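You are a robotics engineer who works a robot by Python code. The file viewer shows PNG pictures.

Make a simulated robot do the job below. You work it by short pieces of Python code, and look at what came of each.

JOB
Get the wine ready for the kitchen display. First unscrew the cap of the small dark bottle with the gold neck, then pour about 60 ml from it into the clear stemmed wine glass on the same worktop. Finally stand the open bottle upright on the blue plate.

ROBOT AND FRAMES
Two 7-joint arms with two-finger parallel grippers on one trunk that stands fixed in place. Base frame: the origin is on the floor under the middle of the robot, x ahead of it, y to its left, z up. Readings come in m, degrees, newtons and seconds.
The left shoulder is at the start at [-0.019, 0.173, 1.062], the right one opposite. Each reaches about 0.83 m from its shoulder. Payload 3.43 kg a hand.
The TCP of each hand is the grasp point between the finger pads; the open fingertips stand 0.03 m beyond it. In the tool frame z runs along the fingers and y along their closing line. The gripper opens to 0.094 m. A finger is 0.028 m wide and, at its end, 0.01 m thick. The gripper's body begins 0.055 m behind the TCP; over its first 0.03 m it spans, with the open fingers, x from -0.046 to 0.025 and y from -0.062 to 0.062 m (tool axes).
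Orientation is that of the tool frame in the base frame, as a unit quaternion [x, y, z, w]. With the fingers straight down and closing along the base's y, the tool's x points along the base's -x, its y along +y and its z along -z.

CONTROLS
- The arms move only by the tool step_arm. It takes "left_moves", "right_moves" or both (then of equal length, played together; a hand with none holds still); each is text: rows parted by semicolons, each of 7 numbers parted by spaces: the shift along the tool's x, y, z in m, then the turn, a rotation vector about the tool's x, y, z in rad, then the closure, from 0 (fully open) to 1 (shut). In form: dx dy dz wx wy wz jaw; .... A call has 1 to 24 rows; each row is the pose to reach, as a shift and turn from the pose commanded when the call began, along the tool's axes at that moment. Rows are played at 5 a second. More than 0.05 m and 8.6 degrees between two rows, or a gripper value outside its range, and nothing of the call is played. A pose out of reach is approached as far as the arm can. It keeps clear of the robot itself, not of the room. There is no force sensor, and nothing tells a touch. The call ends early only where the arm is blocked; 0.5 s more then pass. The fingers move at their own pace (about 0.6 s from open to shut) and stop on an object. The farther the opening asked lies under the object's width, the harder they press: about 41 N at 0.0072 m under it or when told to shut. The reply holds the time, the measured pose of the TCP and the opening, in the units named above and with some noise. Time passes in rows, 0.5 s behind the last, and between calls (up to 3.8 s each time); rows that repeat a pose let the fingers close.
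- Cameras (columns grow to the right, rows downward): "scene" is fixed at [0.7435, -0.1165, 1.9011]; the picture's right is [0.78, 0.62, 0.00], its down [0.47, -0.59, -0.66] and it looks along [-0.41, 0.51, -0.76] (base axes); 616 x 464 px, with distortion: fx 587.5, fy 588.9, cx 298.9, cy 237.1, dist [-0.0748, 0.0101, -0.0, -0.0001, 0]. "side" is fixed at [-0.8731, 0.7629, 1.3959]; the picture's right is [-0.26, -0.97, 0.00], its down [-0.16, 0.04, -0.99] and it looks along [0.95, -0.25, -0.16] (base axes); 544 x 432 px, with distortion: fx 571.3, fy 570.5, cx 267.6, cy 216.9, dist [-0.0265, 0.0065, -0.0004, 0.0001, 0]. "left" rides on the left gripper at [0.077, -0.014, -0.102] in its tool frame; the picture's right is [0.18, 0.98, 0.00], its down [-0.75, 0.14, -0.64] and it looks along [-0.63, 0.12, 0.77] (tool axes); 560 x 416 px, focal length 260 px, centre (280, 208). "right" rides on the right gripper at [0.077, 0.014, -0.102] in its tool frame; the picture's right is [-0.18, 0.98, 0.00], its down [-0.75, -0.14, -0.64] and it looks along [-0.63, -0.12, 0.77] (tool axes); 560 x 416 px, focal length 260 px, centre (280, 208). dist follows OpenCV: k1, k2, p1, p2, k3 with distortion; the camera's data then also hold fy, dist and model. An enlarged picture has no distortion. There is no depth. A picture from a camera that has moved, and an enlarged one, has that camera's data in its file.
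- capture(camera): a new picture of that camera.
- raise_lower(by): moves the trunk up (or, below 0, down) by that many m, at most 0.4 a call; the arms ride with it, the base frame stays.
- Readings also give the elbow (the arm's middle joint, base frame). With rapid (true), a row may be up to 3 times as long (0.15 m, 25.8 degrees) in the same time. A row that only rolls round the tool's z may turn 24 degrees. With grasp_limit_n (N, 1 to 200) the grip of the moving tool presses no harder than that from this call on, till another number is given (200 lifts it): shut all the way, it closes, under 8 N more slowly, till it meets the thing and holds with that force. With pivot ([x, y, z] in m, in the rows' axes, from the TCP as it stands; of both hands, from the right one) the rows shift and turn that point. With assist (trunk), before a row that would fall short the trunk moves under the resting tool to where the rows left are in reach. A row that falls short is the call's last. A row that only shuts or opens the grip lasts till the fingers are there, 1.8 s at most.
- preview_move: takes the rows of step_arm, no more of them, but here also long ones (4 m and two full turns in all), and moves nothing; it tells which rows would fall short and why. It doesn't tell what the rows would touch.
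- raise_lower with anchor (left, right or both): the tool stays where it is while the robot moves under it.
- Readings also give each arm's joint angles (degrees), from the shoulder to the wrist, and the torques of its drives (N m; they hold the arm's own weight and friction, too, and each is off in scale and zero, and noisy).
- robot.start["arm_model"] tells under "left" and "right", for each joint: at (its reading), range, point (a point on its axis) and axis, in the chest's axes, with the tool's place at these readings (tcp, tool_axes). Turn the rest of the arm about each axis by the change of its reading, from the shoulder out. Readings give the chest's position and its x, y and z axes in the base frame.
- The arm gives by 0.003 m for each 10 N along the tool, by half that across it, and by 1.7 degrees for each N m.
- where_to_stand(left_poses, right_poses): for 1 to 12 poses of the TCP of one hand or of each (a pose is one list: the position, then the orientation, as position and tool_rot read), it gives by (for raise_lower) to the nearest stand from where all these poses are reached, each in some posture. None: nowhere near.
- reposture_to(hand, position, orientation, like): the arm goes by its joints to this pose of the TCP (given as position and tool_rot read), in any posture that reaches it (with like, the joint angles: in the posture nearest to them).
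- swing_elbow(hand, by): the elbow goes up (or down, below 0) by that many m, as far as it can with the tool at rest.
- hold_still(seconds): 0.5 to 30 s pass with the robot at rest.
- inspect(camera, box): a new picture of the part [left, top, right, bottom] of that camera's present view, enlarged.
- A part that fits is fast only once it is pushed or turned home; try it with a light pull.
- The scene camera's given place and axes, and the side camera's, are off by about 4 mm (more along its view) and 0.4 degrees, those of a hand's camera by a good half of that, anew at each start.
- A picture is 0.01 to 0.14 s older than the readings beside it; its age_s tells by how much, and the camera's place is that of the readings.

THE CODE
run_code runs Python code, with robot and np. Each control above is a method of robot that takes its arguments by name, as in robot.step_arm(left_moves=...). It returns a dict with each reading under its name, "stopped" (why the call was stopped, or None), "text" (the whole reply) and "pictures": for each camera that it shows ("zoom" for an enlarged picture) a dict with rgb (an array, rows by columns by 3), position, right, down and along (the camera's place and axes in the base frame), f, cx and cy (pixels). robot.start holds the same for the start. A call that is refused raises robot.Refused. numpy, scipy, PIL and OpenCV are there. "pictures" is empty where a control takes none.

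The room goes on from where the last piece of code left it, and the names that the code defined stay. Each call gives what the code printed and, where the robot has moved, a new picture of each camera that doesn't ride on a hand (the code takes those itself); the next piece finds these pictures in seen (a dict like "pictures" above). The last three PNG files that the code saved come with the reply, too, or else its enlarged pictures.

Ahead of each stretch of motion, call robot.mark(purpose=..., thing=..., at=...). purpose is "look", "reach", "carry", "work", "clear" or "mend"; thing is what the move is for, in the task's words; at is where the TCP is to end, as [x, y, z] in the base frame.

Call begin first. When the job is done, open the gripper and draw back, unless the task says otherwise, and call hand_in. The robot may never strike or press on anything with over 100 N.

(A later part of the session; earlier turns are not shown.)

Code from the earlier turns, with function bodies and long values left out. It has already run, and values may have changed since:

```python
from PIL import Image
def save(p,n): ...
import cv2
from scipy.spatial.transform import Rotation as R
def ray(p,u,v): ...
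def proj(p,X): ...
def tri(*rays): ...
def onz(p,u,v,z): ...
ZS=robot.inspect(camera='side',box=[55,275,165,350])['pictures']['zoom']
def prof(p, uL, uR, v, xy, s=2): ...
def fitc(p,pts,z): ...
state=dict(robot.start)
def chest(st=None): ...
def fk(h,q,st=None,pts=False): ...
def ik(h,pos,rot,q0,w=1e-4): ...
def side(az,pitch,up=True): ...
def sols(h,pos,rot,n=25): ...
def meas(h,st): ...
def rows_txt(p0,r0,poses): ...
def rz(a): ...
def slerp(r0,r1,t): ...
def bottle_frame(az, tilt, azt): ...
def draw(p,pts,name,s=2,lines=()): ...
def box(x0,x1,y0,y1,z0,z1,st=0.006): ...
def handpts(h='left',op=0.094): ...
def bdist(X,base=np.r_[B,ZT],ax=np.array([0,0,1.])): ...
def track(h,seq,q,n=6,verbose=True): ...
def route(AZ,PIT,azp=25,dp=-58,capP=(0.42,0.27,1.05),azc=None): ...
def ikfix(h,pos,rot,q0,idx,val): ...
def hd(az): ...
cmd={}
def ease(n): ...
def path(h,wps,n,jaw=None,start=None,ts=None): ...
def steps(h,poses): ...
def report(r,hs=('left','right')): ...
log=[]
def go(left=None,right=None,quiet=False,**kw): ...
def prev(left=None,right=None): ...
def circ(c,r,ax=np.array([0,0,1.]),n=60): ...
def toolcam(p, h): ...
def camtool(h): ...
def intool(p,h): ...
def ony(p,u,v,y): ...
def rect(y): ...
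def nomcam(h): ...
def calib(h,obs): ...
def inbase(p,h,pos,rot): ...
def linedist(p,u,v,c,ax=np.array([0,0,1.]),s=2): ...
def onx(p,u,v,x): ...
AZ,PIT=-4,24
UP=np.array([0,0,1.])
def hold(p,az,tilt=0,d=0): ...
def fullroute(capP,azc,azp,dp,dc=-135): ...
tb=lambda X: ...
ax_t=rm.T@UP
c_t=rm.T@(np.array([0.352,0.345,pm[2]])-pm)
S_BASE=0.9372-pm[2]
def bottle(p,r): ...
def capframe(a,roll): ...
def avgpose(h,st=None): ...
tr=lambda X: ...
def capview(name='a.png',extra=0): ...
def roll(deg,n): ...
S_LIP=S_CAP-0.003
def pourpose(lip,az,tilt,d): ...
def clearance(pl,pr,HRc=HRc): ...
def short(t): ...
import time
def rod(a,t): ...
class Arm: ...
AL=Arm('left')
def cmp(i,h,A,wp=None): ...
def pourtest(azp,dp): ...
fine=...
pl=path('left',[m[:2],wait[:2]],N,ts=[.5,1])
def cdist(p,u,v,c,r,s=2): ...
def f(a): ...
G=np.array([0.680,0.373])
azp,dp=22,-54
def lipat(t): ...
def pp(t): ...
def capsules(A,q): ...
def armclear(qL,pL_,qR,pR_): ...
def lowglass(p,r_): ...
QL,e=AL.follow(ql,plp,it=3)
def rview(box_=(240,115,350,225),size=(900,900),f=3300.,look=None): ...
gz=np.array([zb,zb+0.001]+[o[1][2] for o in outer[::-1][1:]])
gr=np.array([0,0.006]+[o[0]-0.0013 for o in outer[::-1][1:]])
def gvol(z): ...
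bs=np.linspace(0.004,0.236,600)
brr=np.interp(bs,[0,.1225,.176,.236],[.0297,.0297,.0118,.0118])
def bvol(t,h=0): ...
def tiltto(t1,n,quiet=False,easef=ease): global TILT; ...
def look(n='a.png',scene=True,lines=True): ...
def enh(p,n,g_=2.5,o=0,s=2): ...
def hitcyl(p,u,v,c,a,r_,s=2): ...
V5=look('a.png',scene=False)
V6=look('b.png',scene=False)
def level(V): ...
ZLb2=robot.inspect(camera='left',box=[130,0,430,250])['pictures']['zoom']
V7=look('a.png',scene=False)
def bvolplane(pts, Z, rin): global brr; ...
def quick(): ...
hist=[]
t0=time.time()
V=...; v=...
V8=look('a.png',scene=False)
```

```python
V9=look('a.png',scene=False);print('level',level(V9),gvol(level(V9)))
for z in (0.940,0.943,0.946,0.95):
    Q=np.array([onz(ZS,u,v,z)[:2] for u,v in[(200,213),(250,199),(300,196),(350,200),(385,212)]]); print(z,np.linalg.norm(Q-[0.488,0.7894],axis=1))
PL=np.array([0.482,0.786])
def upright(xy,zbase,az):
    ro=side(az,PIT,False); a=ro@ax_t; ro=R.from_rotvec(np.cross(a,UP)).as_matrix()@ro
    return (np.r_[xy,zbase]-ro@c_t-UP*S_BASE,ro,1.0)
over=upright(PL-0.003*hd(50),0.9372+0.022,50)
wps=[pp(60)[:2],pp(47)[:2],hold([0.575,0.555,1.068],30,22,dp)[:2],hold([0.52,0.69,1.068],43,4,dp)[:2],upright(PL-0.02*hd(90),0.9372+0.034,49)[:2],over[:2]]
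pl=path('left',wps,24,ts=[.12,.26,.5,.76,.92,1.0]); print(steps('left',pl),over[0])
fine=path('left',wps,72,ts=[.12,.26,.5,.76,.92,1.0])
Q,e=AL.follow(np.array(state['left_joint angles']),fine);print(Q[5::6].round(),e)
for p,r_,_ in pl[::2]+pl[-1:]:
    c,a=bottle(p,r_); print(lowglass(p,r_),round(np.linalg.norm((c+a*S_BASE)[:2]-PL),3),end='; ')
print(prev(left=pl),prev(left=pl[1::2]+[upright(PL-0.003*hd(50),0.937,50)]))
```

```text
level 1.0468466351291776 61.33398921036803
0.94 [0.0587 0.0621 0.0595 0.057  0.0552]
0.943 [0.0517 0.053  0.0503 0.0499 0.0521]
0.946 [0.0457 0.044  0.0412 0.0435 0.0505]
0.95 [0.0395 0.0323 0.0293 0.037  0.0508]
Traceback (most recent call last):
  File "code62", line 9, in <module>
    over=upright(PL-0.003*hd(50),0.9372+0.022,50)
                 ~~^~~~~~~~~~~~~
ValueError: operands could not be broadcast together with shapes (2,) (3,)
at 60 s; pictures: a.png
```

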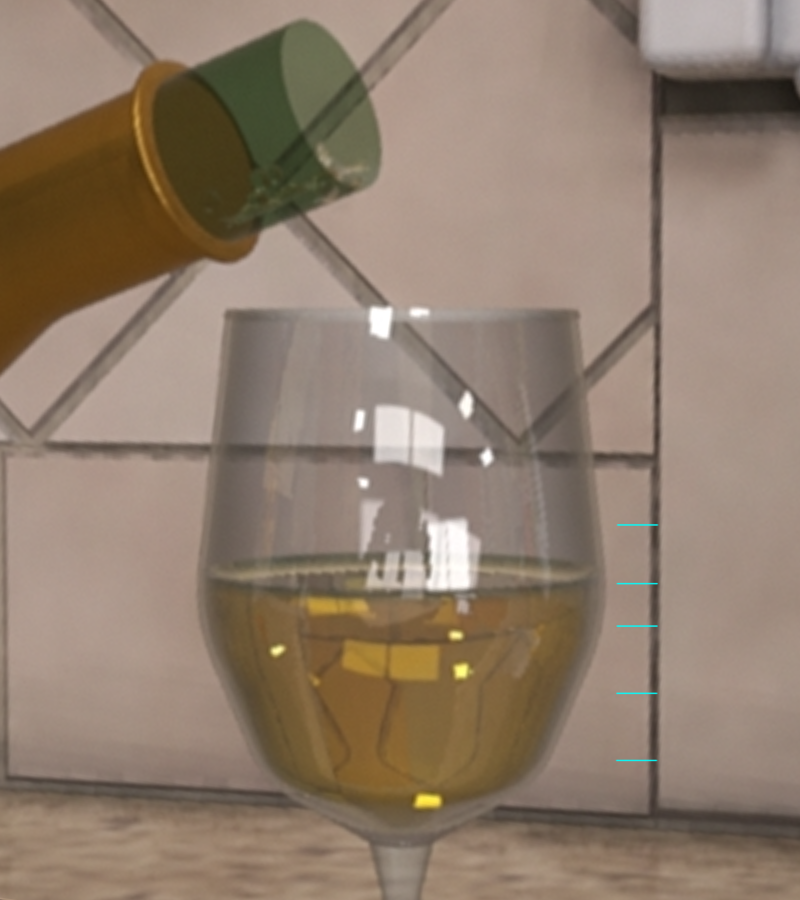

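```python
PT=PL-0.002*hd(50)[:2]
over=upright(PT,0.9372+0.022,50)
wps=[pp(60)[:2],pp(47)[:2],hold([0.575,0.555,1.068],30,22,dp)[:2],hold([0.525,0.68,1.068],43,4,dp)[:2],upright(PL+[0.004,-0.022],0.9372+0.036,49)[:2],over[:2]]
TS=[.11,.24,.48,.73,.91,1.0]
pl=path('left',wps,24,ts=TS); print(steps('left',pl),over[0])
fine=path('left',wps,72,ts=TS)
Q,e=AL.follow(np.array(state['left_joint angles']),fine);print(Q[5::6].round(),e)
for p,r_,_ in pl[::2]+pl[-1:]:
    c,a=bottle(p,r_); print(lowglass(p,r_),round(np.linalg.norm((c+a*S_BASE)[:2]-PL),3),end='; ')
print(prev(left=pl),prev(left=pl[1::2]+[upright(PT,0.937,50)]))
```

```text
(np.float64(0.0319), np.float64(6.14)) [0.4824 0.7862 1.0446]
[[-24.  69. -91.  76.  57.   9. -69.]
 [-24.  65. -85.  77.  59.   6. -70.]
 [-23.  58. -78.  78.  60.   4. -73.]
 [-20.  50. -68.  78.  61.   1. -74.]
 [ -9.  40. -51.  78.  58.  -5. -73.]
 [  5.  34. -33.  77.  50.  -9. -66.]
 [ 17.  33. -23.  73.  48.  -8. -58.]
 [ 24.  35. -23.  66.  51.  -3. -54.]
 [ 28.  40. -28.  57.  55.   4. -50.]
 [ 31.  45. -35.  48.  56.  10. -43.]
 [ 33.  49. -38.  42.  56.  13. -39.]
 [ 35.  51. -39.  39.  56.  14. -37.]] 0.0009864445839171097
(0.066, 0.008, 0.067) 0.233; (0.051, 0.01, 0.067) 0.237; (0.041, 0.024, 0.068) 0.244; (0.037, 0.045, 0.069) 0.253; (0.036, 0.079, 0.079) 0.25; (0.039, 0.132, 0.109) 0.227; (0.04, 0.179, 0.152) 0.194; (0.042, 0.243, 0.213) 0.143; (0.043, 0.301, 0.262) 0.092; (0.04, 0.351, 0.305) 0.045; (0.034, 0.379, 0.329) 0.017; (0.025, 0.392, 0.339) 0.005; (0.022, 0.395, 0.341) 0.002; every row is in reach every row is in reach
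at 60 s; pictures: scene, side
```

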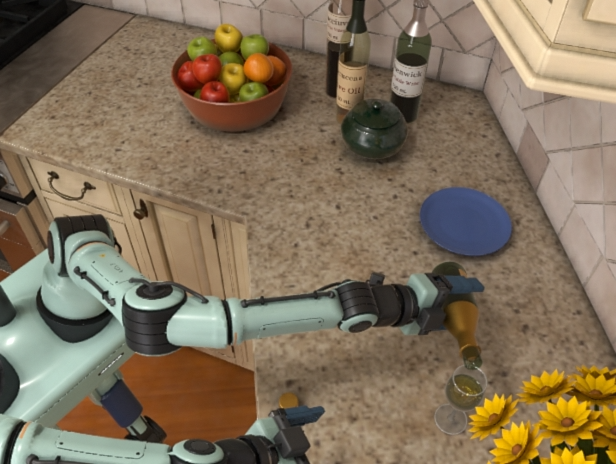

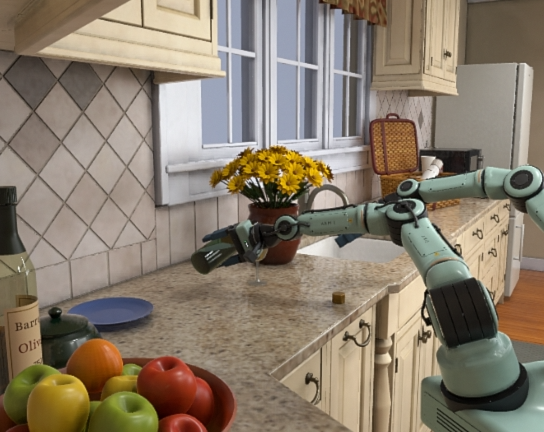

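```python
wps[0]=(wps[0][0]+[0,0,0.004],wps[0][1])
pl=path('left',wps,24,ts=TS); mn=min(lowglass(p,r_)[1] for p,r_,_ in path('left',wps,96,ts=TS)[:30]); print(mn)
assert mn>0.006 and 'every row' in prev(left=pl)
robot.mark(purpose='carry',thing='open bottle onto the blue plate',at=[float(x) for x in upright(PT,0.9442,50)[0]])
r=go(left=pl); print([l for l in r['text'].split('\n') if 'reach' in l],r['left_joint torques'])
L3=robot.capture(camera='left')['pictures']['left']; pm,rm=meas('left',r); W=inbase(L3,'left',pm,rm); c,a=bottle(pm,rm); print(c+a*S_BASE,a)
draw(W,[],'a.png',lines=[circ([*PL,0.9585],.101),circ([*PL,0.9445],.051),circ(c+a*S_BASE,.0322,a)])
ZP=robot.inspect(camera='scene',box=[395,130,545,270])['pictures']['zoom'];save(ZP,'b.png')
ZP2=robot.inspect(camera='side',box=[50,200,210,340])['pictures']['zoom'];Image.fromarray(ZP2['rgb']).resize((1088,870),Image.BICUBIC).save('c.png')
```

```text
0.008
left [0.4814 0.7839 1.0461] err [-1.  -2.3  1.5] [-0.  -0.2  0.1] open 0.0671 q [35.0, 48.9, -35.0, 41.5, 53.6, 11.8, -38.0] elb [0.1919, 0.3968, 1.1691]
t 66.0 stopped None chest [-0.0494, 0.0001, 1.0639]
[] [-4.83, -25.46, -2.42, -9.66, 0.22, -1.57, 0.01]
[0.4798 0.7825 0.9607] [-0.0007 -0.0044  1.    ]
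at 66 s; pictures: scene, side, a.png, b.png, c.png
```

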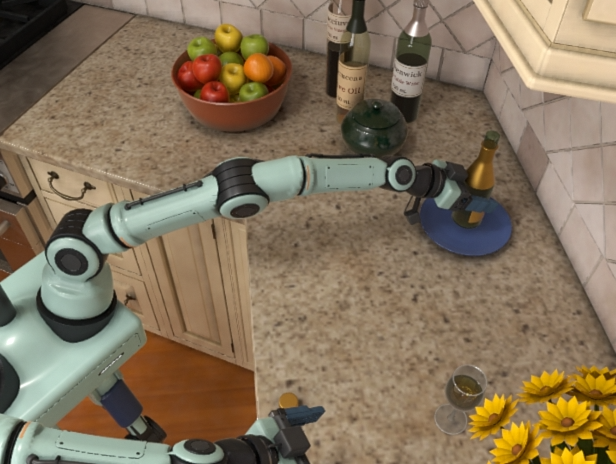

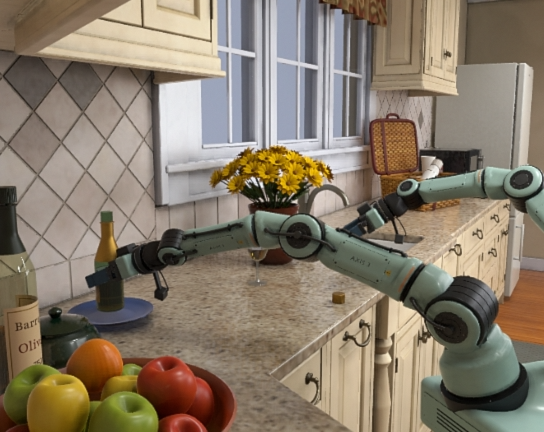

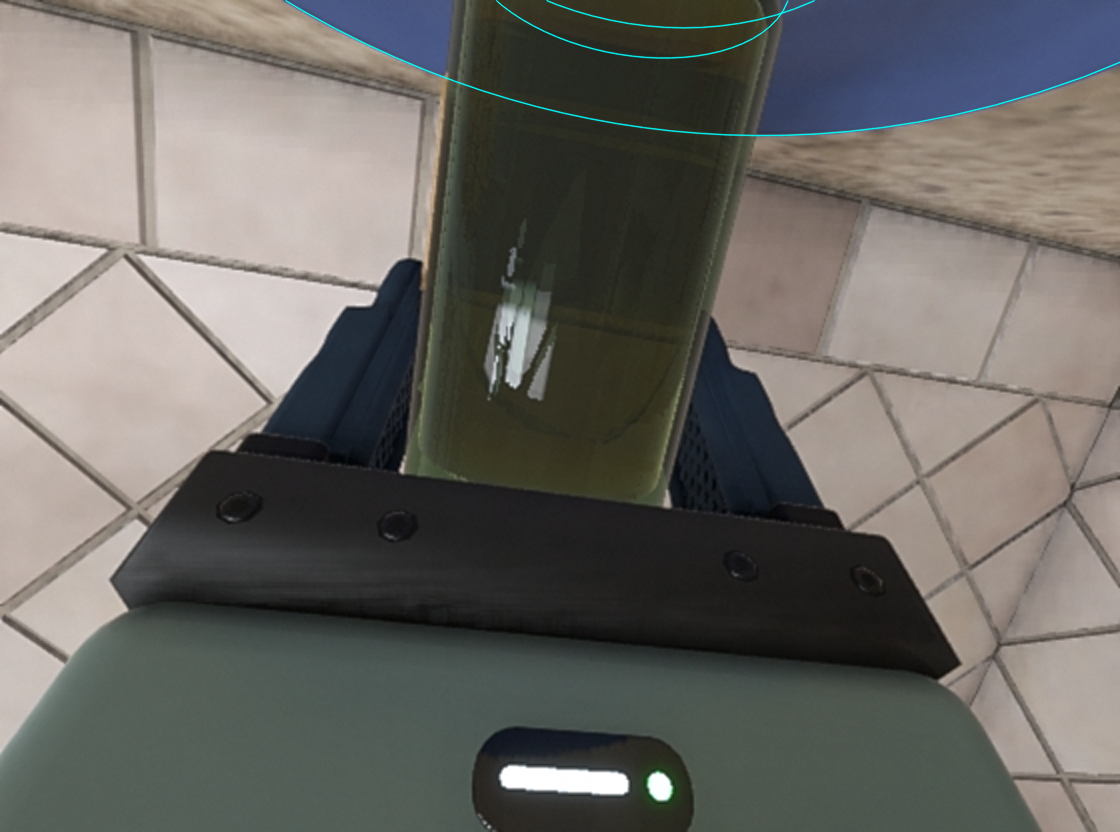

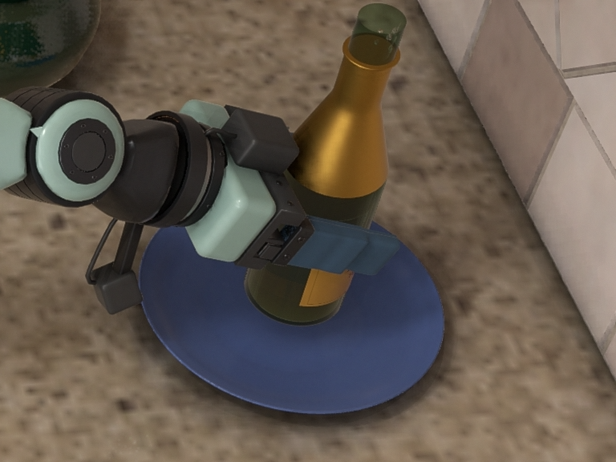

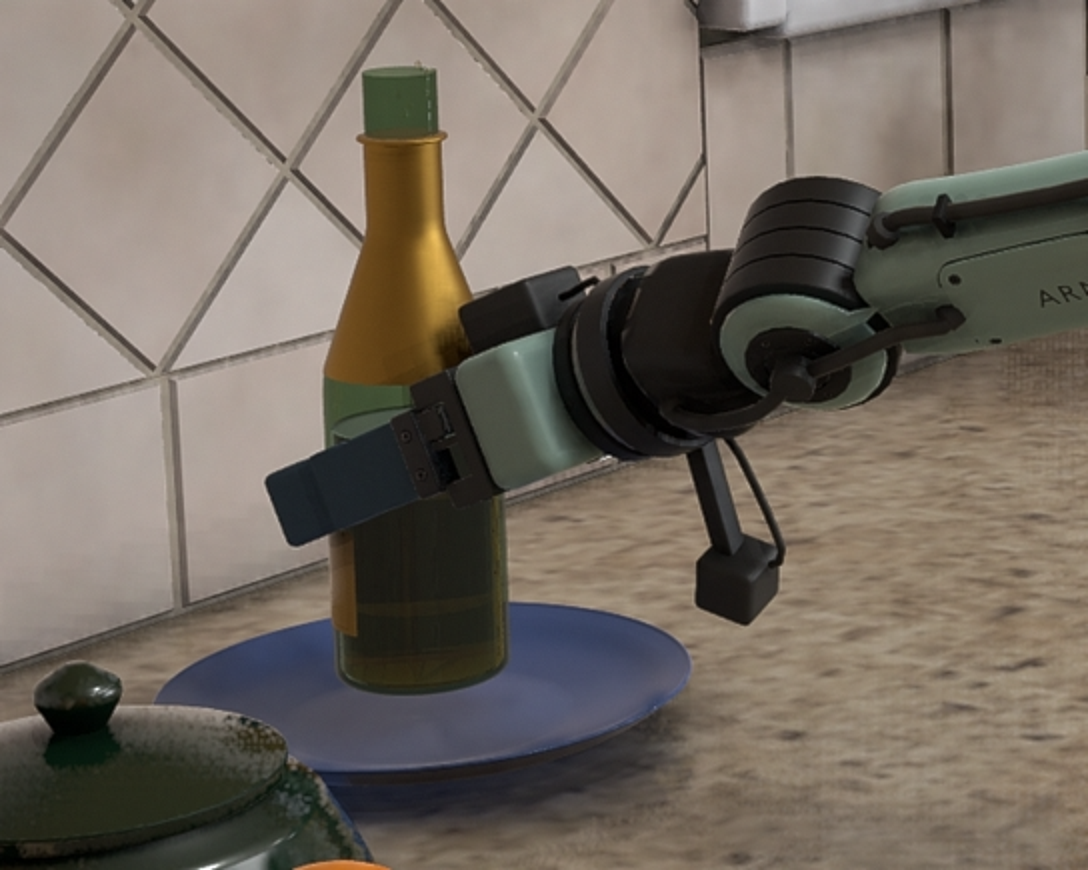

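```python
tgt=upright(PT+[0.001,0.0015],0.9425,50)
pl=path('left',[tgt[:2]],6)
r=go(left=pl); c,a=bottle(*meas('left',r)); print(c+a*S_BASE,a,r['left_joint torques'])
ZP2=robot.inspect(camera='side',box=[60,265,160,345])['pictures']['zoom'];Image.fromarray(ZP2['rgb']).resize((1088,870),Image.BICUBIC).save('c.png')
```

```text
left [0.4829 0.7875 1.029 ] err [-0.5 -0.2  1.1] [-0.  -0.2  0.1] open 0.0671 q [36.5, 50.7, -32.9, 40.3, 54.0, 10.6, -39.3] elb [0.1912, 0.3995, 1.1598]
t 67.4 stopped None chest [-0.0494, 0.0001, 1.0639]
[0.4813 0.7861 0.9436] [-0.0007 -0.0044  1.    ] [-4.07, -25.23, -2.26, -10.16, 0.19, -1.55, -0.01]
at 67 s; pictures: scene, side, c.png
```

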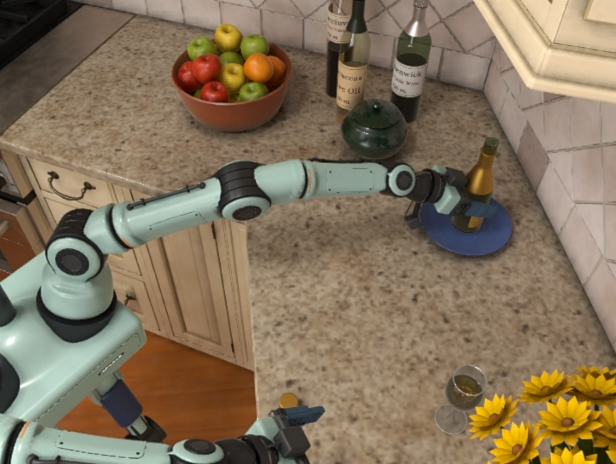

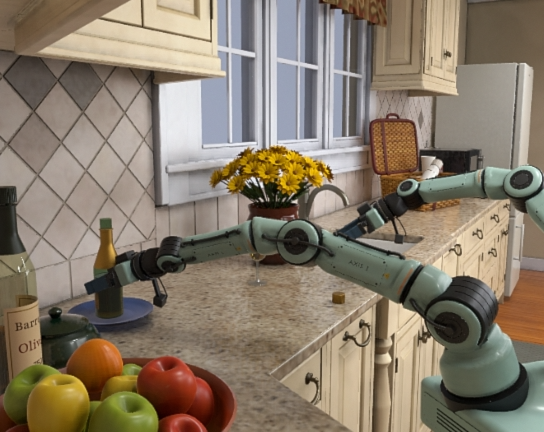

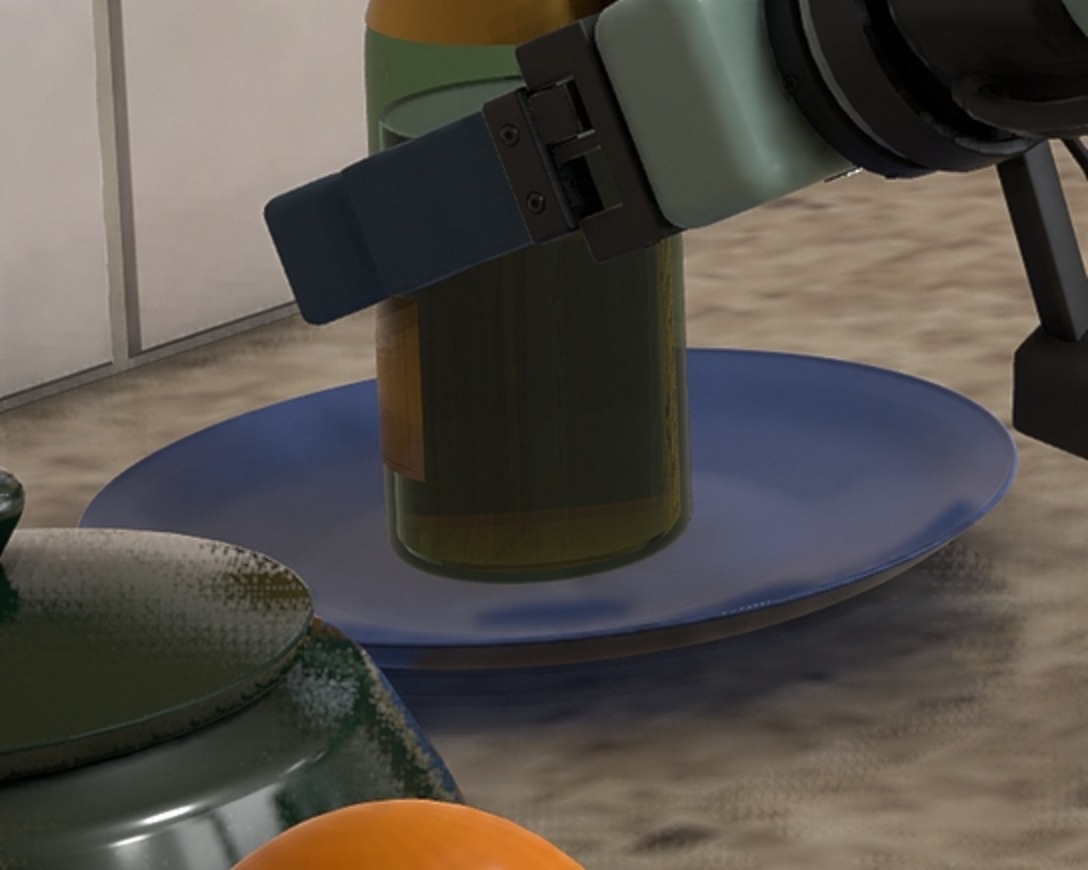

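```python
p0,r0,_=cmd['left']
r=go(left=path('left',[(p0+[0,0,-0.004],r0)],2)); c,a=bottle(*meas('left',r)); print(c+a*S_BASE,a,r['left_joint torques'])
ZP3=robot.inspect(camera='side',box=[60,265,160,345])['pictures']['zoom'];Image.fromarray(ZP3['rgb']).resize((1088,870),Image.BICUBIC).save('c.png')
```

```text
left [0.4825 0.7871 1.0287] err [-0.9 -0.6  4.8] [-0.  -0.7 -0. ] open 0.0671 q [36.9, 50.5, -31.4, 40.8, 54.2, 9.7, -40.6] elb [0.188, 0.4028, 1.1589]
t 68.1 stopped None chest [-0.0496, -0.0004, 1.064]
[0.4815 0.7862 0.9433] [-0.008  -0.0097  0.9999] [-3.71, -19.02, -1.08, -5.5, 0.05, -0.22, -0.07]
at 68 s; pictures: scene, side, c.png
```

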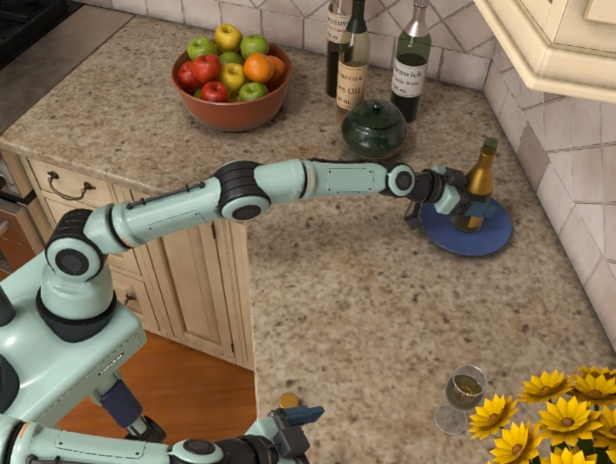

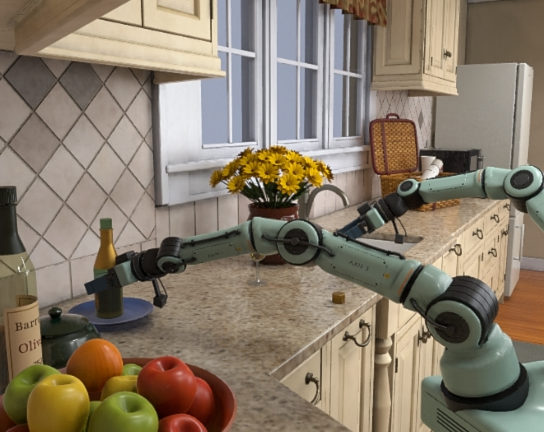

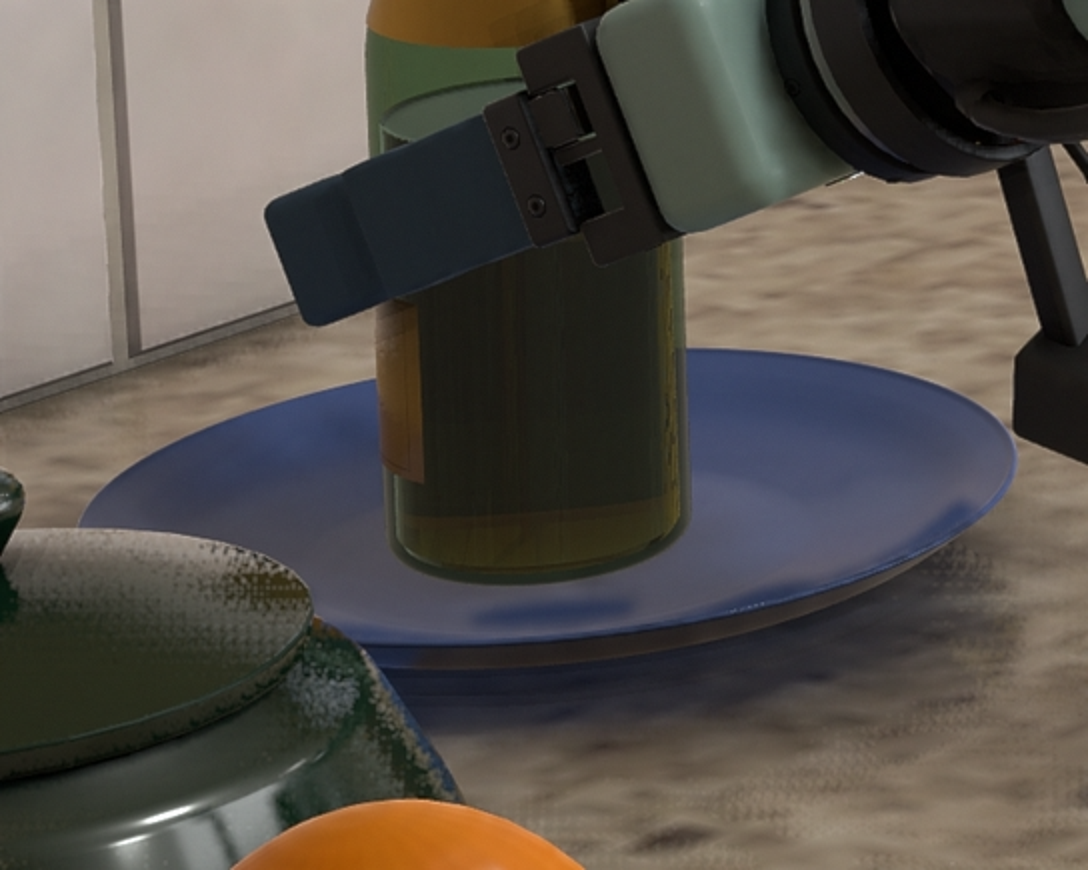

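```python
p0,r0,_=cmd['left']; p1=p0+[0,0,0.003]
end=p1-0.17*hd(50)+[0,0,0.085]
pl=[(p0+[0,0,.0015],r0,0.25),(p1,r0,0.0),(p1,r0,0.0),(p1,r0,0.0)]+path('left',[(end,r0)],10,start=(p1,r0,0.0))
HLo=handpts('left');print([round(float(bdist(p+HLo@r_.T,np.array([0.4815,0.7862,0.9433]))),3) for p,r_,_ in pl]); t=prev(left=pl);print(t); assert 'every row' in t
robot.mark(purpose='clear',thing='open bottle on the blue plate',at=[float(x) for x in end])
r=go(left=pl)
ZP=robot.inspect(camera='scene',box=[380,110,560,270])['pictures']['zoom'];save(ZP,'b.png')
ZP2=robot.inspect(camera='side',box=[50,190,370,345])['pictures']['zoom'];Image.fromarray(ZP2['rgb']).resize((1088,870),Image.BICUBIC).save('c.png')
V10=rview(box_=(225,55,345,205),f=1900.,size=(800,900),look=np.r_[G,1.015]);save(V10,'a.png')
V11=rview(box_=(240,115,350,225),f=2600.,size=(800,900),look=np.r_[G,1.066]);print(level(V11),gvol(level(V11)))
```

```text
[0.005, 0.005, 0.005, 0.005, 0.014, 0.014, 0.015, 0.022, 0.037, 0.058, 0.08, 0.099, 0.115, 0.125]
every row is in reach
left [0.3737 0.6545 1.1121] err [-0.4 -3.   0.2] [-0.2 -0.2  0.1] open 0.0941 q [58.8, 8.0, 15.3, 99.8, 35.8, -14.8, -46.3] elb [0.0484, 0.3408, 1.3339]
t 72.1 stopped None chest [-0.0495, -0.0006, 1.0641]
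1.044784521787919 56.057264473898954
at 72 s; pictures: scene, side, b.png, c.png, a.png
```

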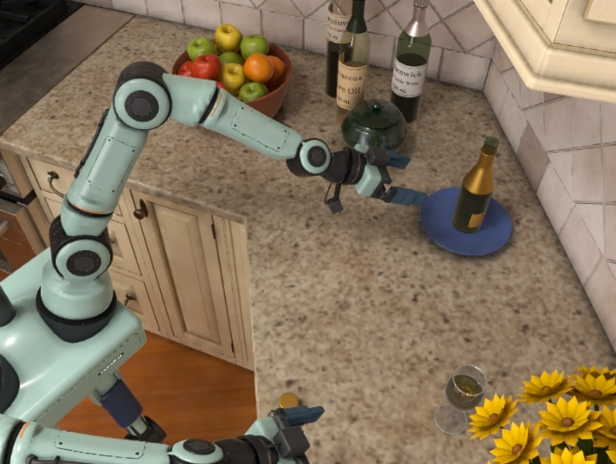

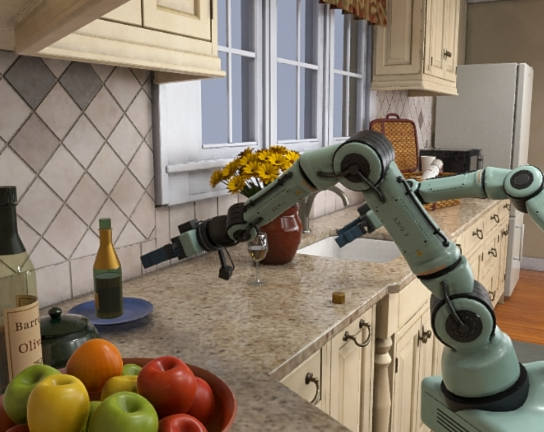

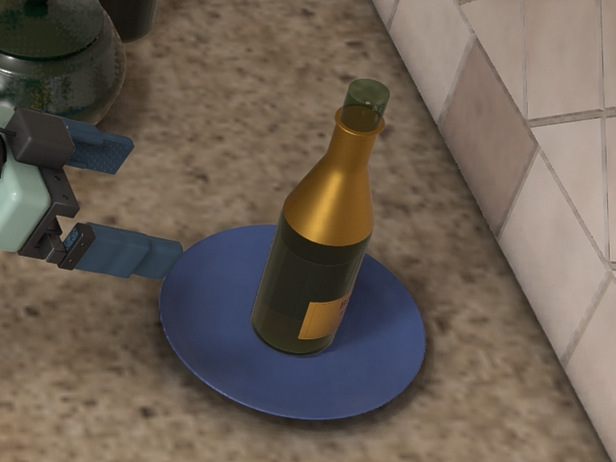

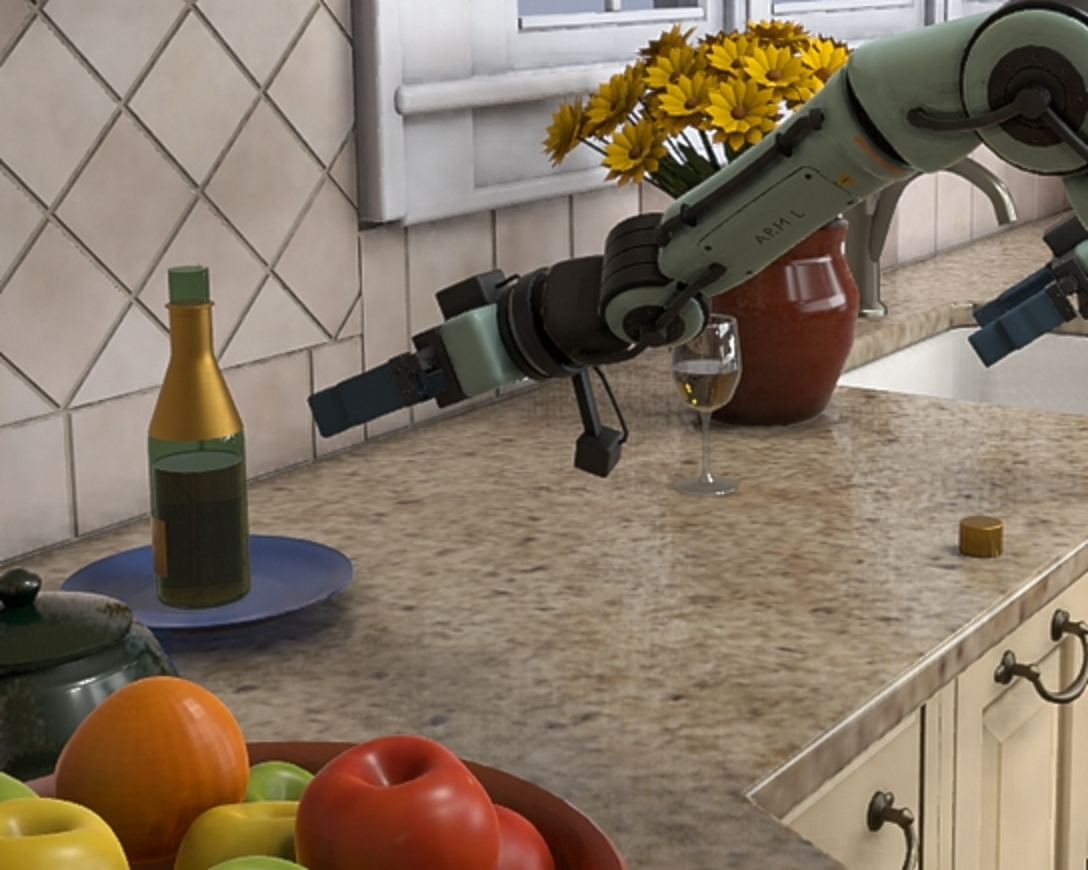

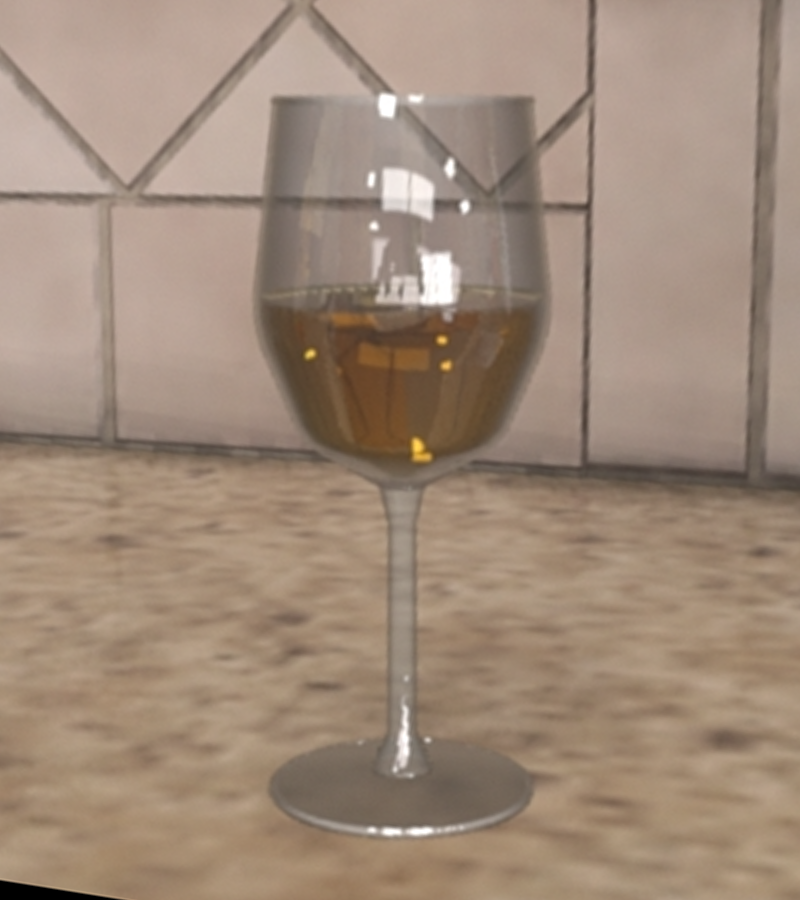

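```python
Vg2=rview(box_=(252,112,332,192),size=(1000,1000),f=3800.,look=np.r_[G,1.046])
im=np.clip((Vg2['rgb'].astype(float)-40)*1.6,0,255).astype(np.uint8).copy()
for v in range(0,1000,50): cv2.line(im,(0,v),(14,v),(255,0,0),1);cv2.putText(im,str(v),(16,v+4),0,.4,(255,0,0))
Image.fromarray(im).save('a.png')
ZB2=robot.inspect(camera='side',box=[60,245,160,325])['pictures']['zoom'];enh(ZB2,'b.png',2.0)
ZB3=robot.inspect(camera='left',box=[200,0,360,160])['pictures']['zoom'];enh(ZB3,'c.png',2.0)
```

```text
at 72 s; pictures: a.png, b.png, c.png
```

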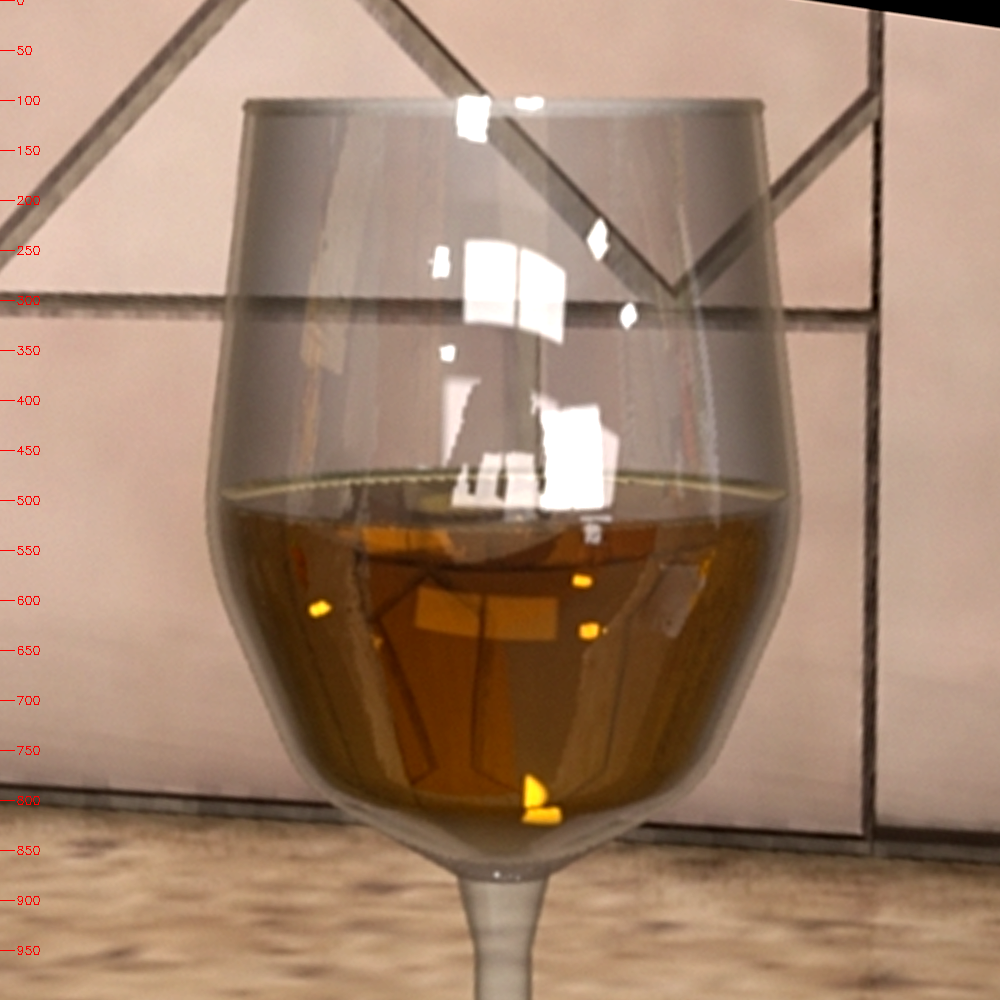

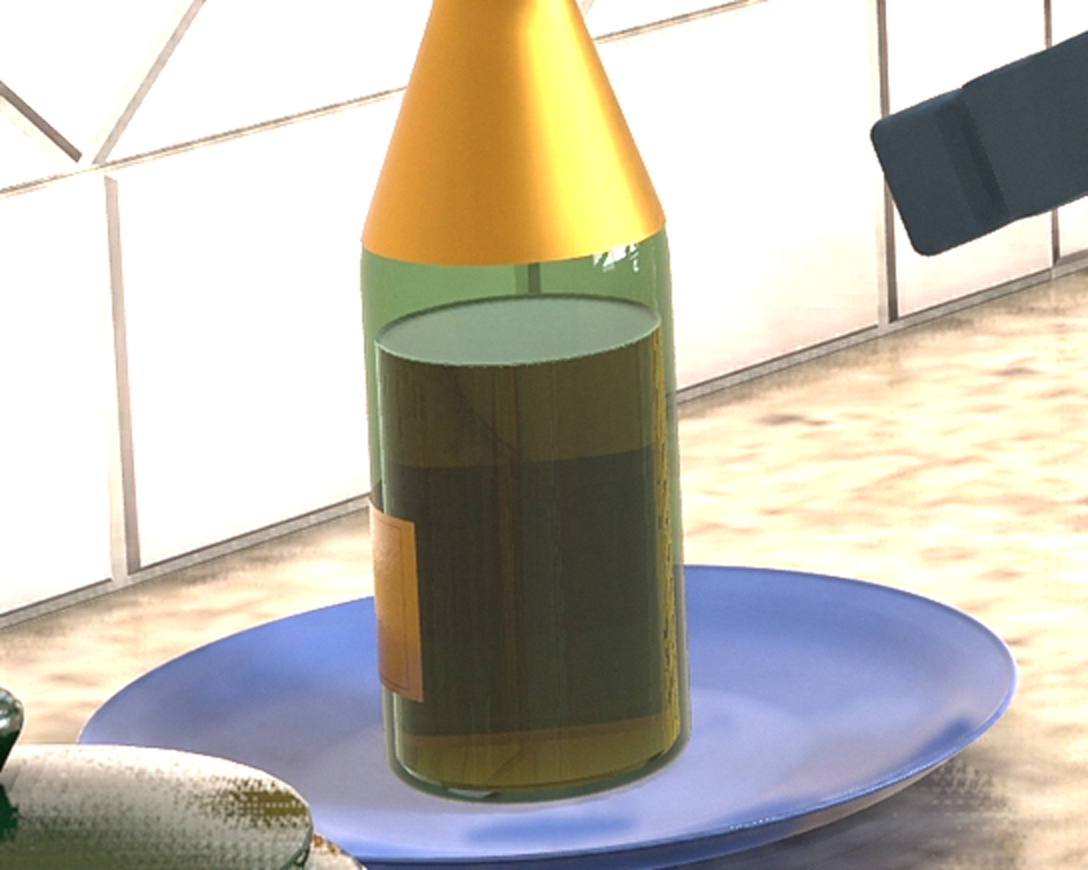

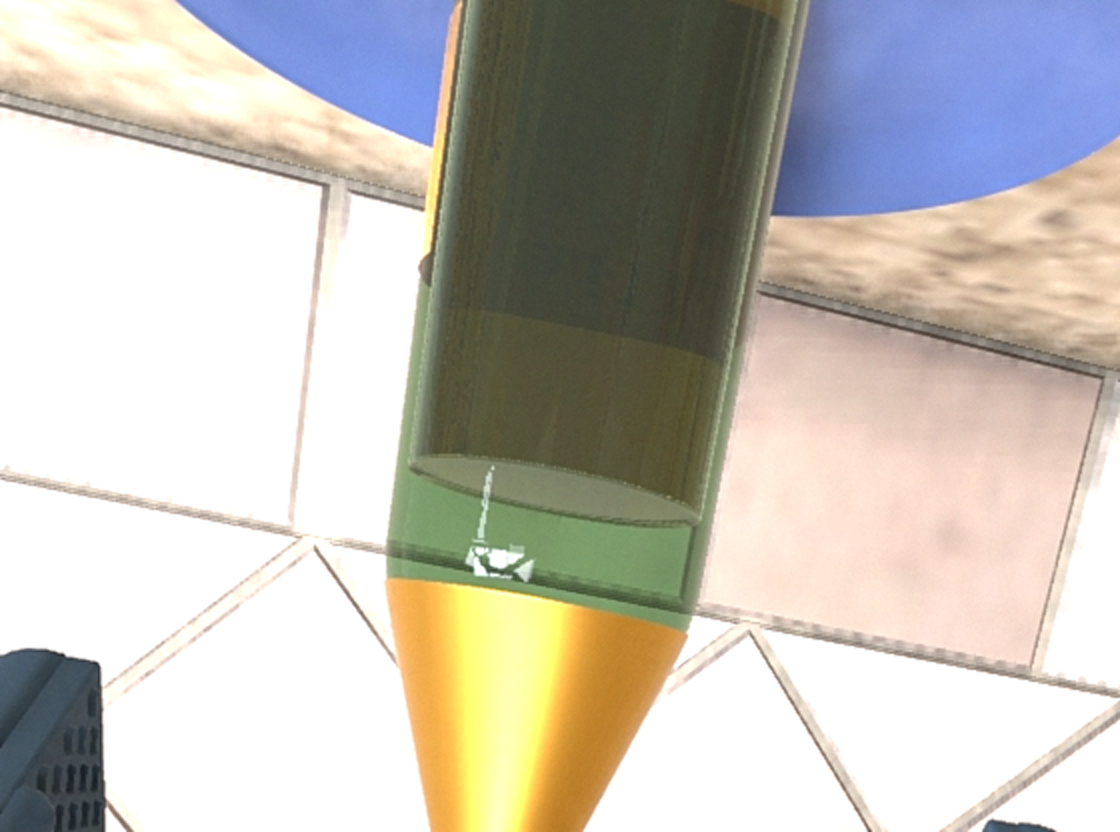

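Request:
hand_in()

```text
Handed in.
```

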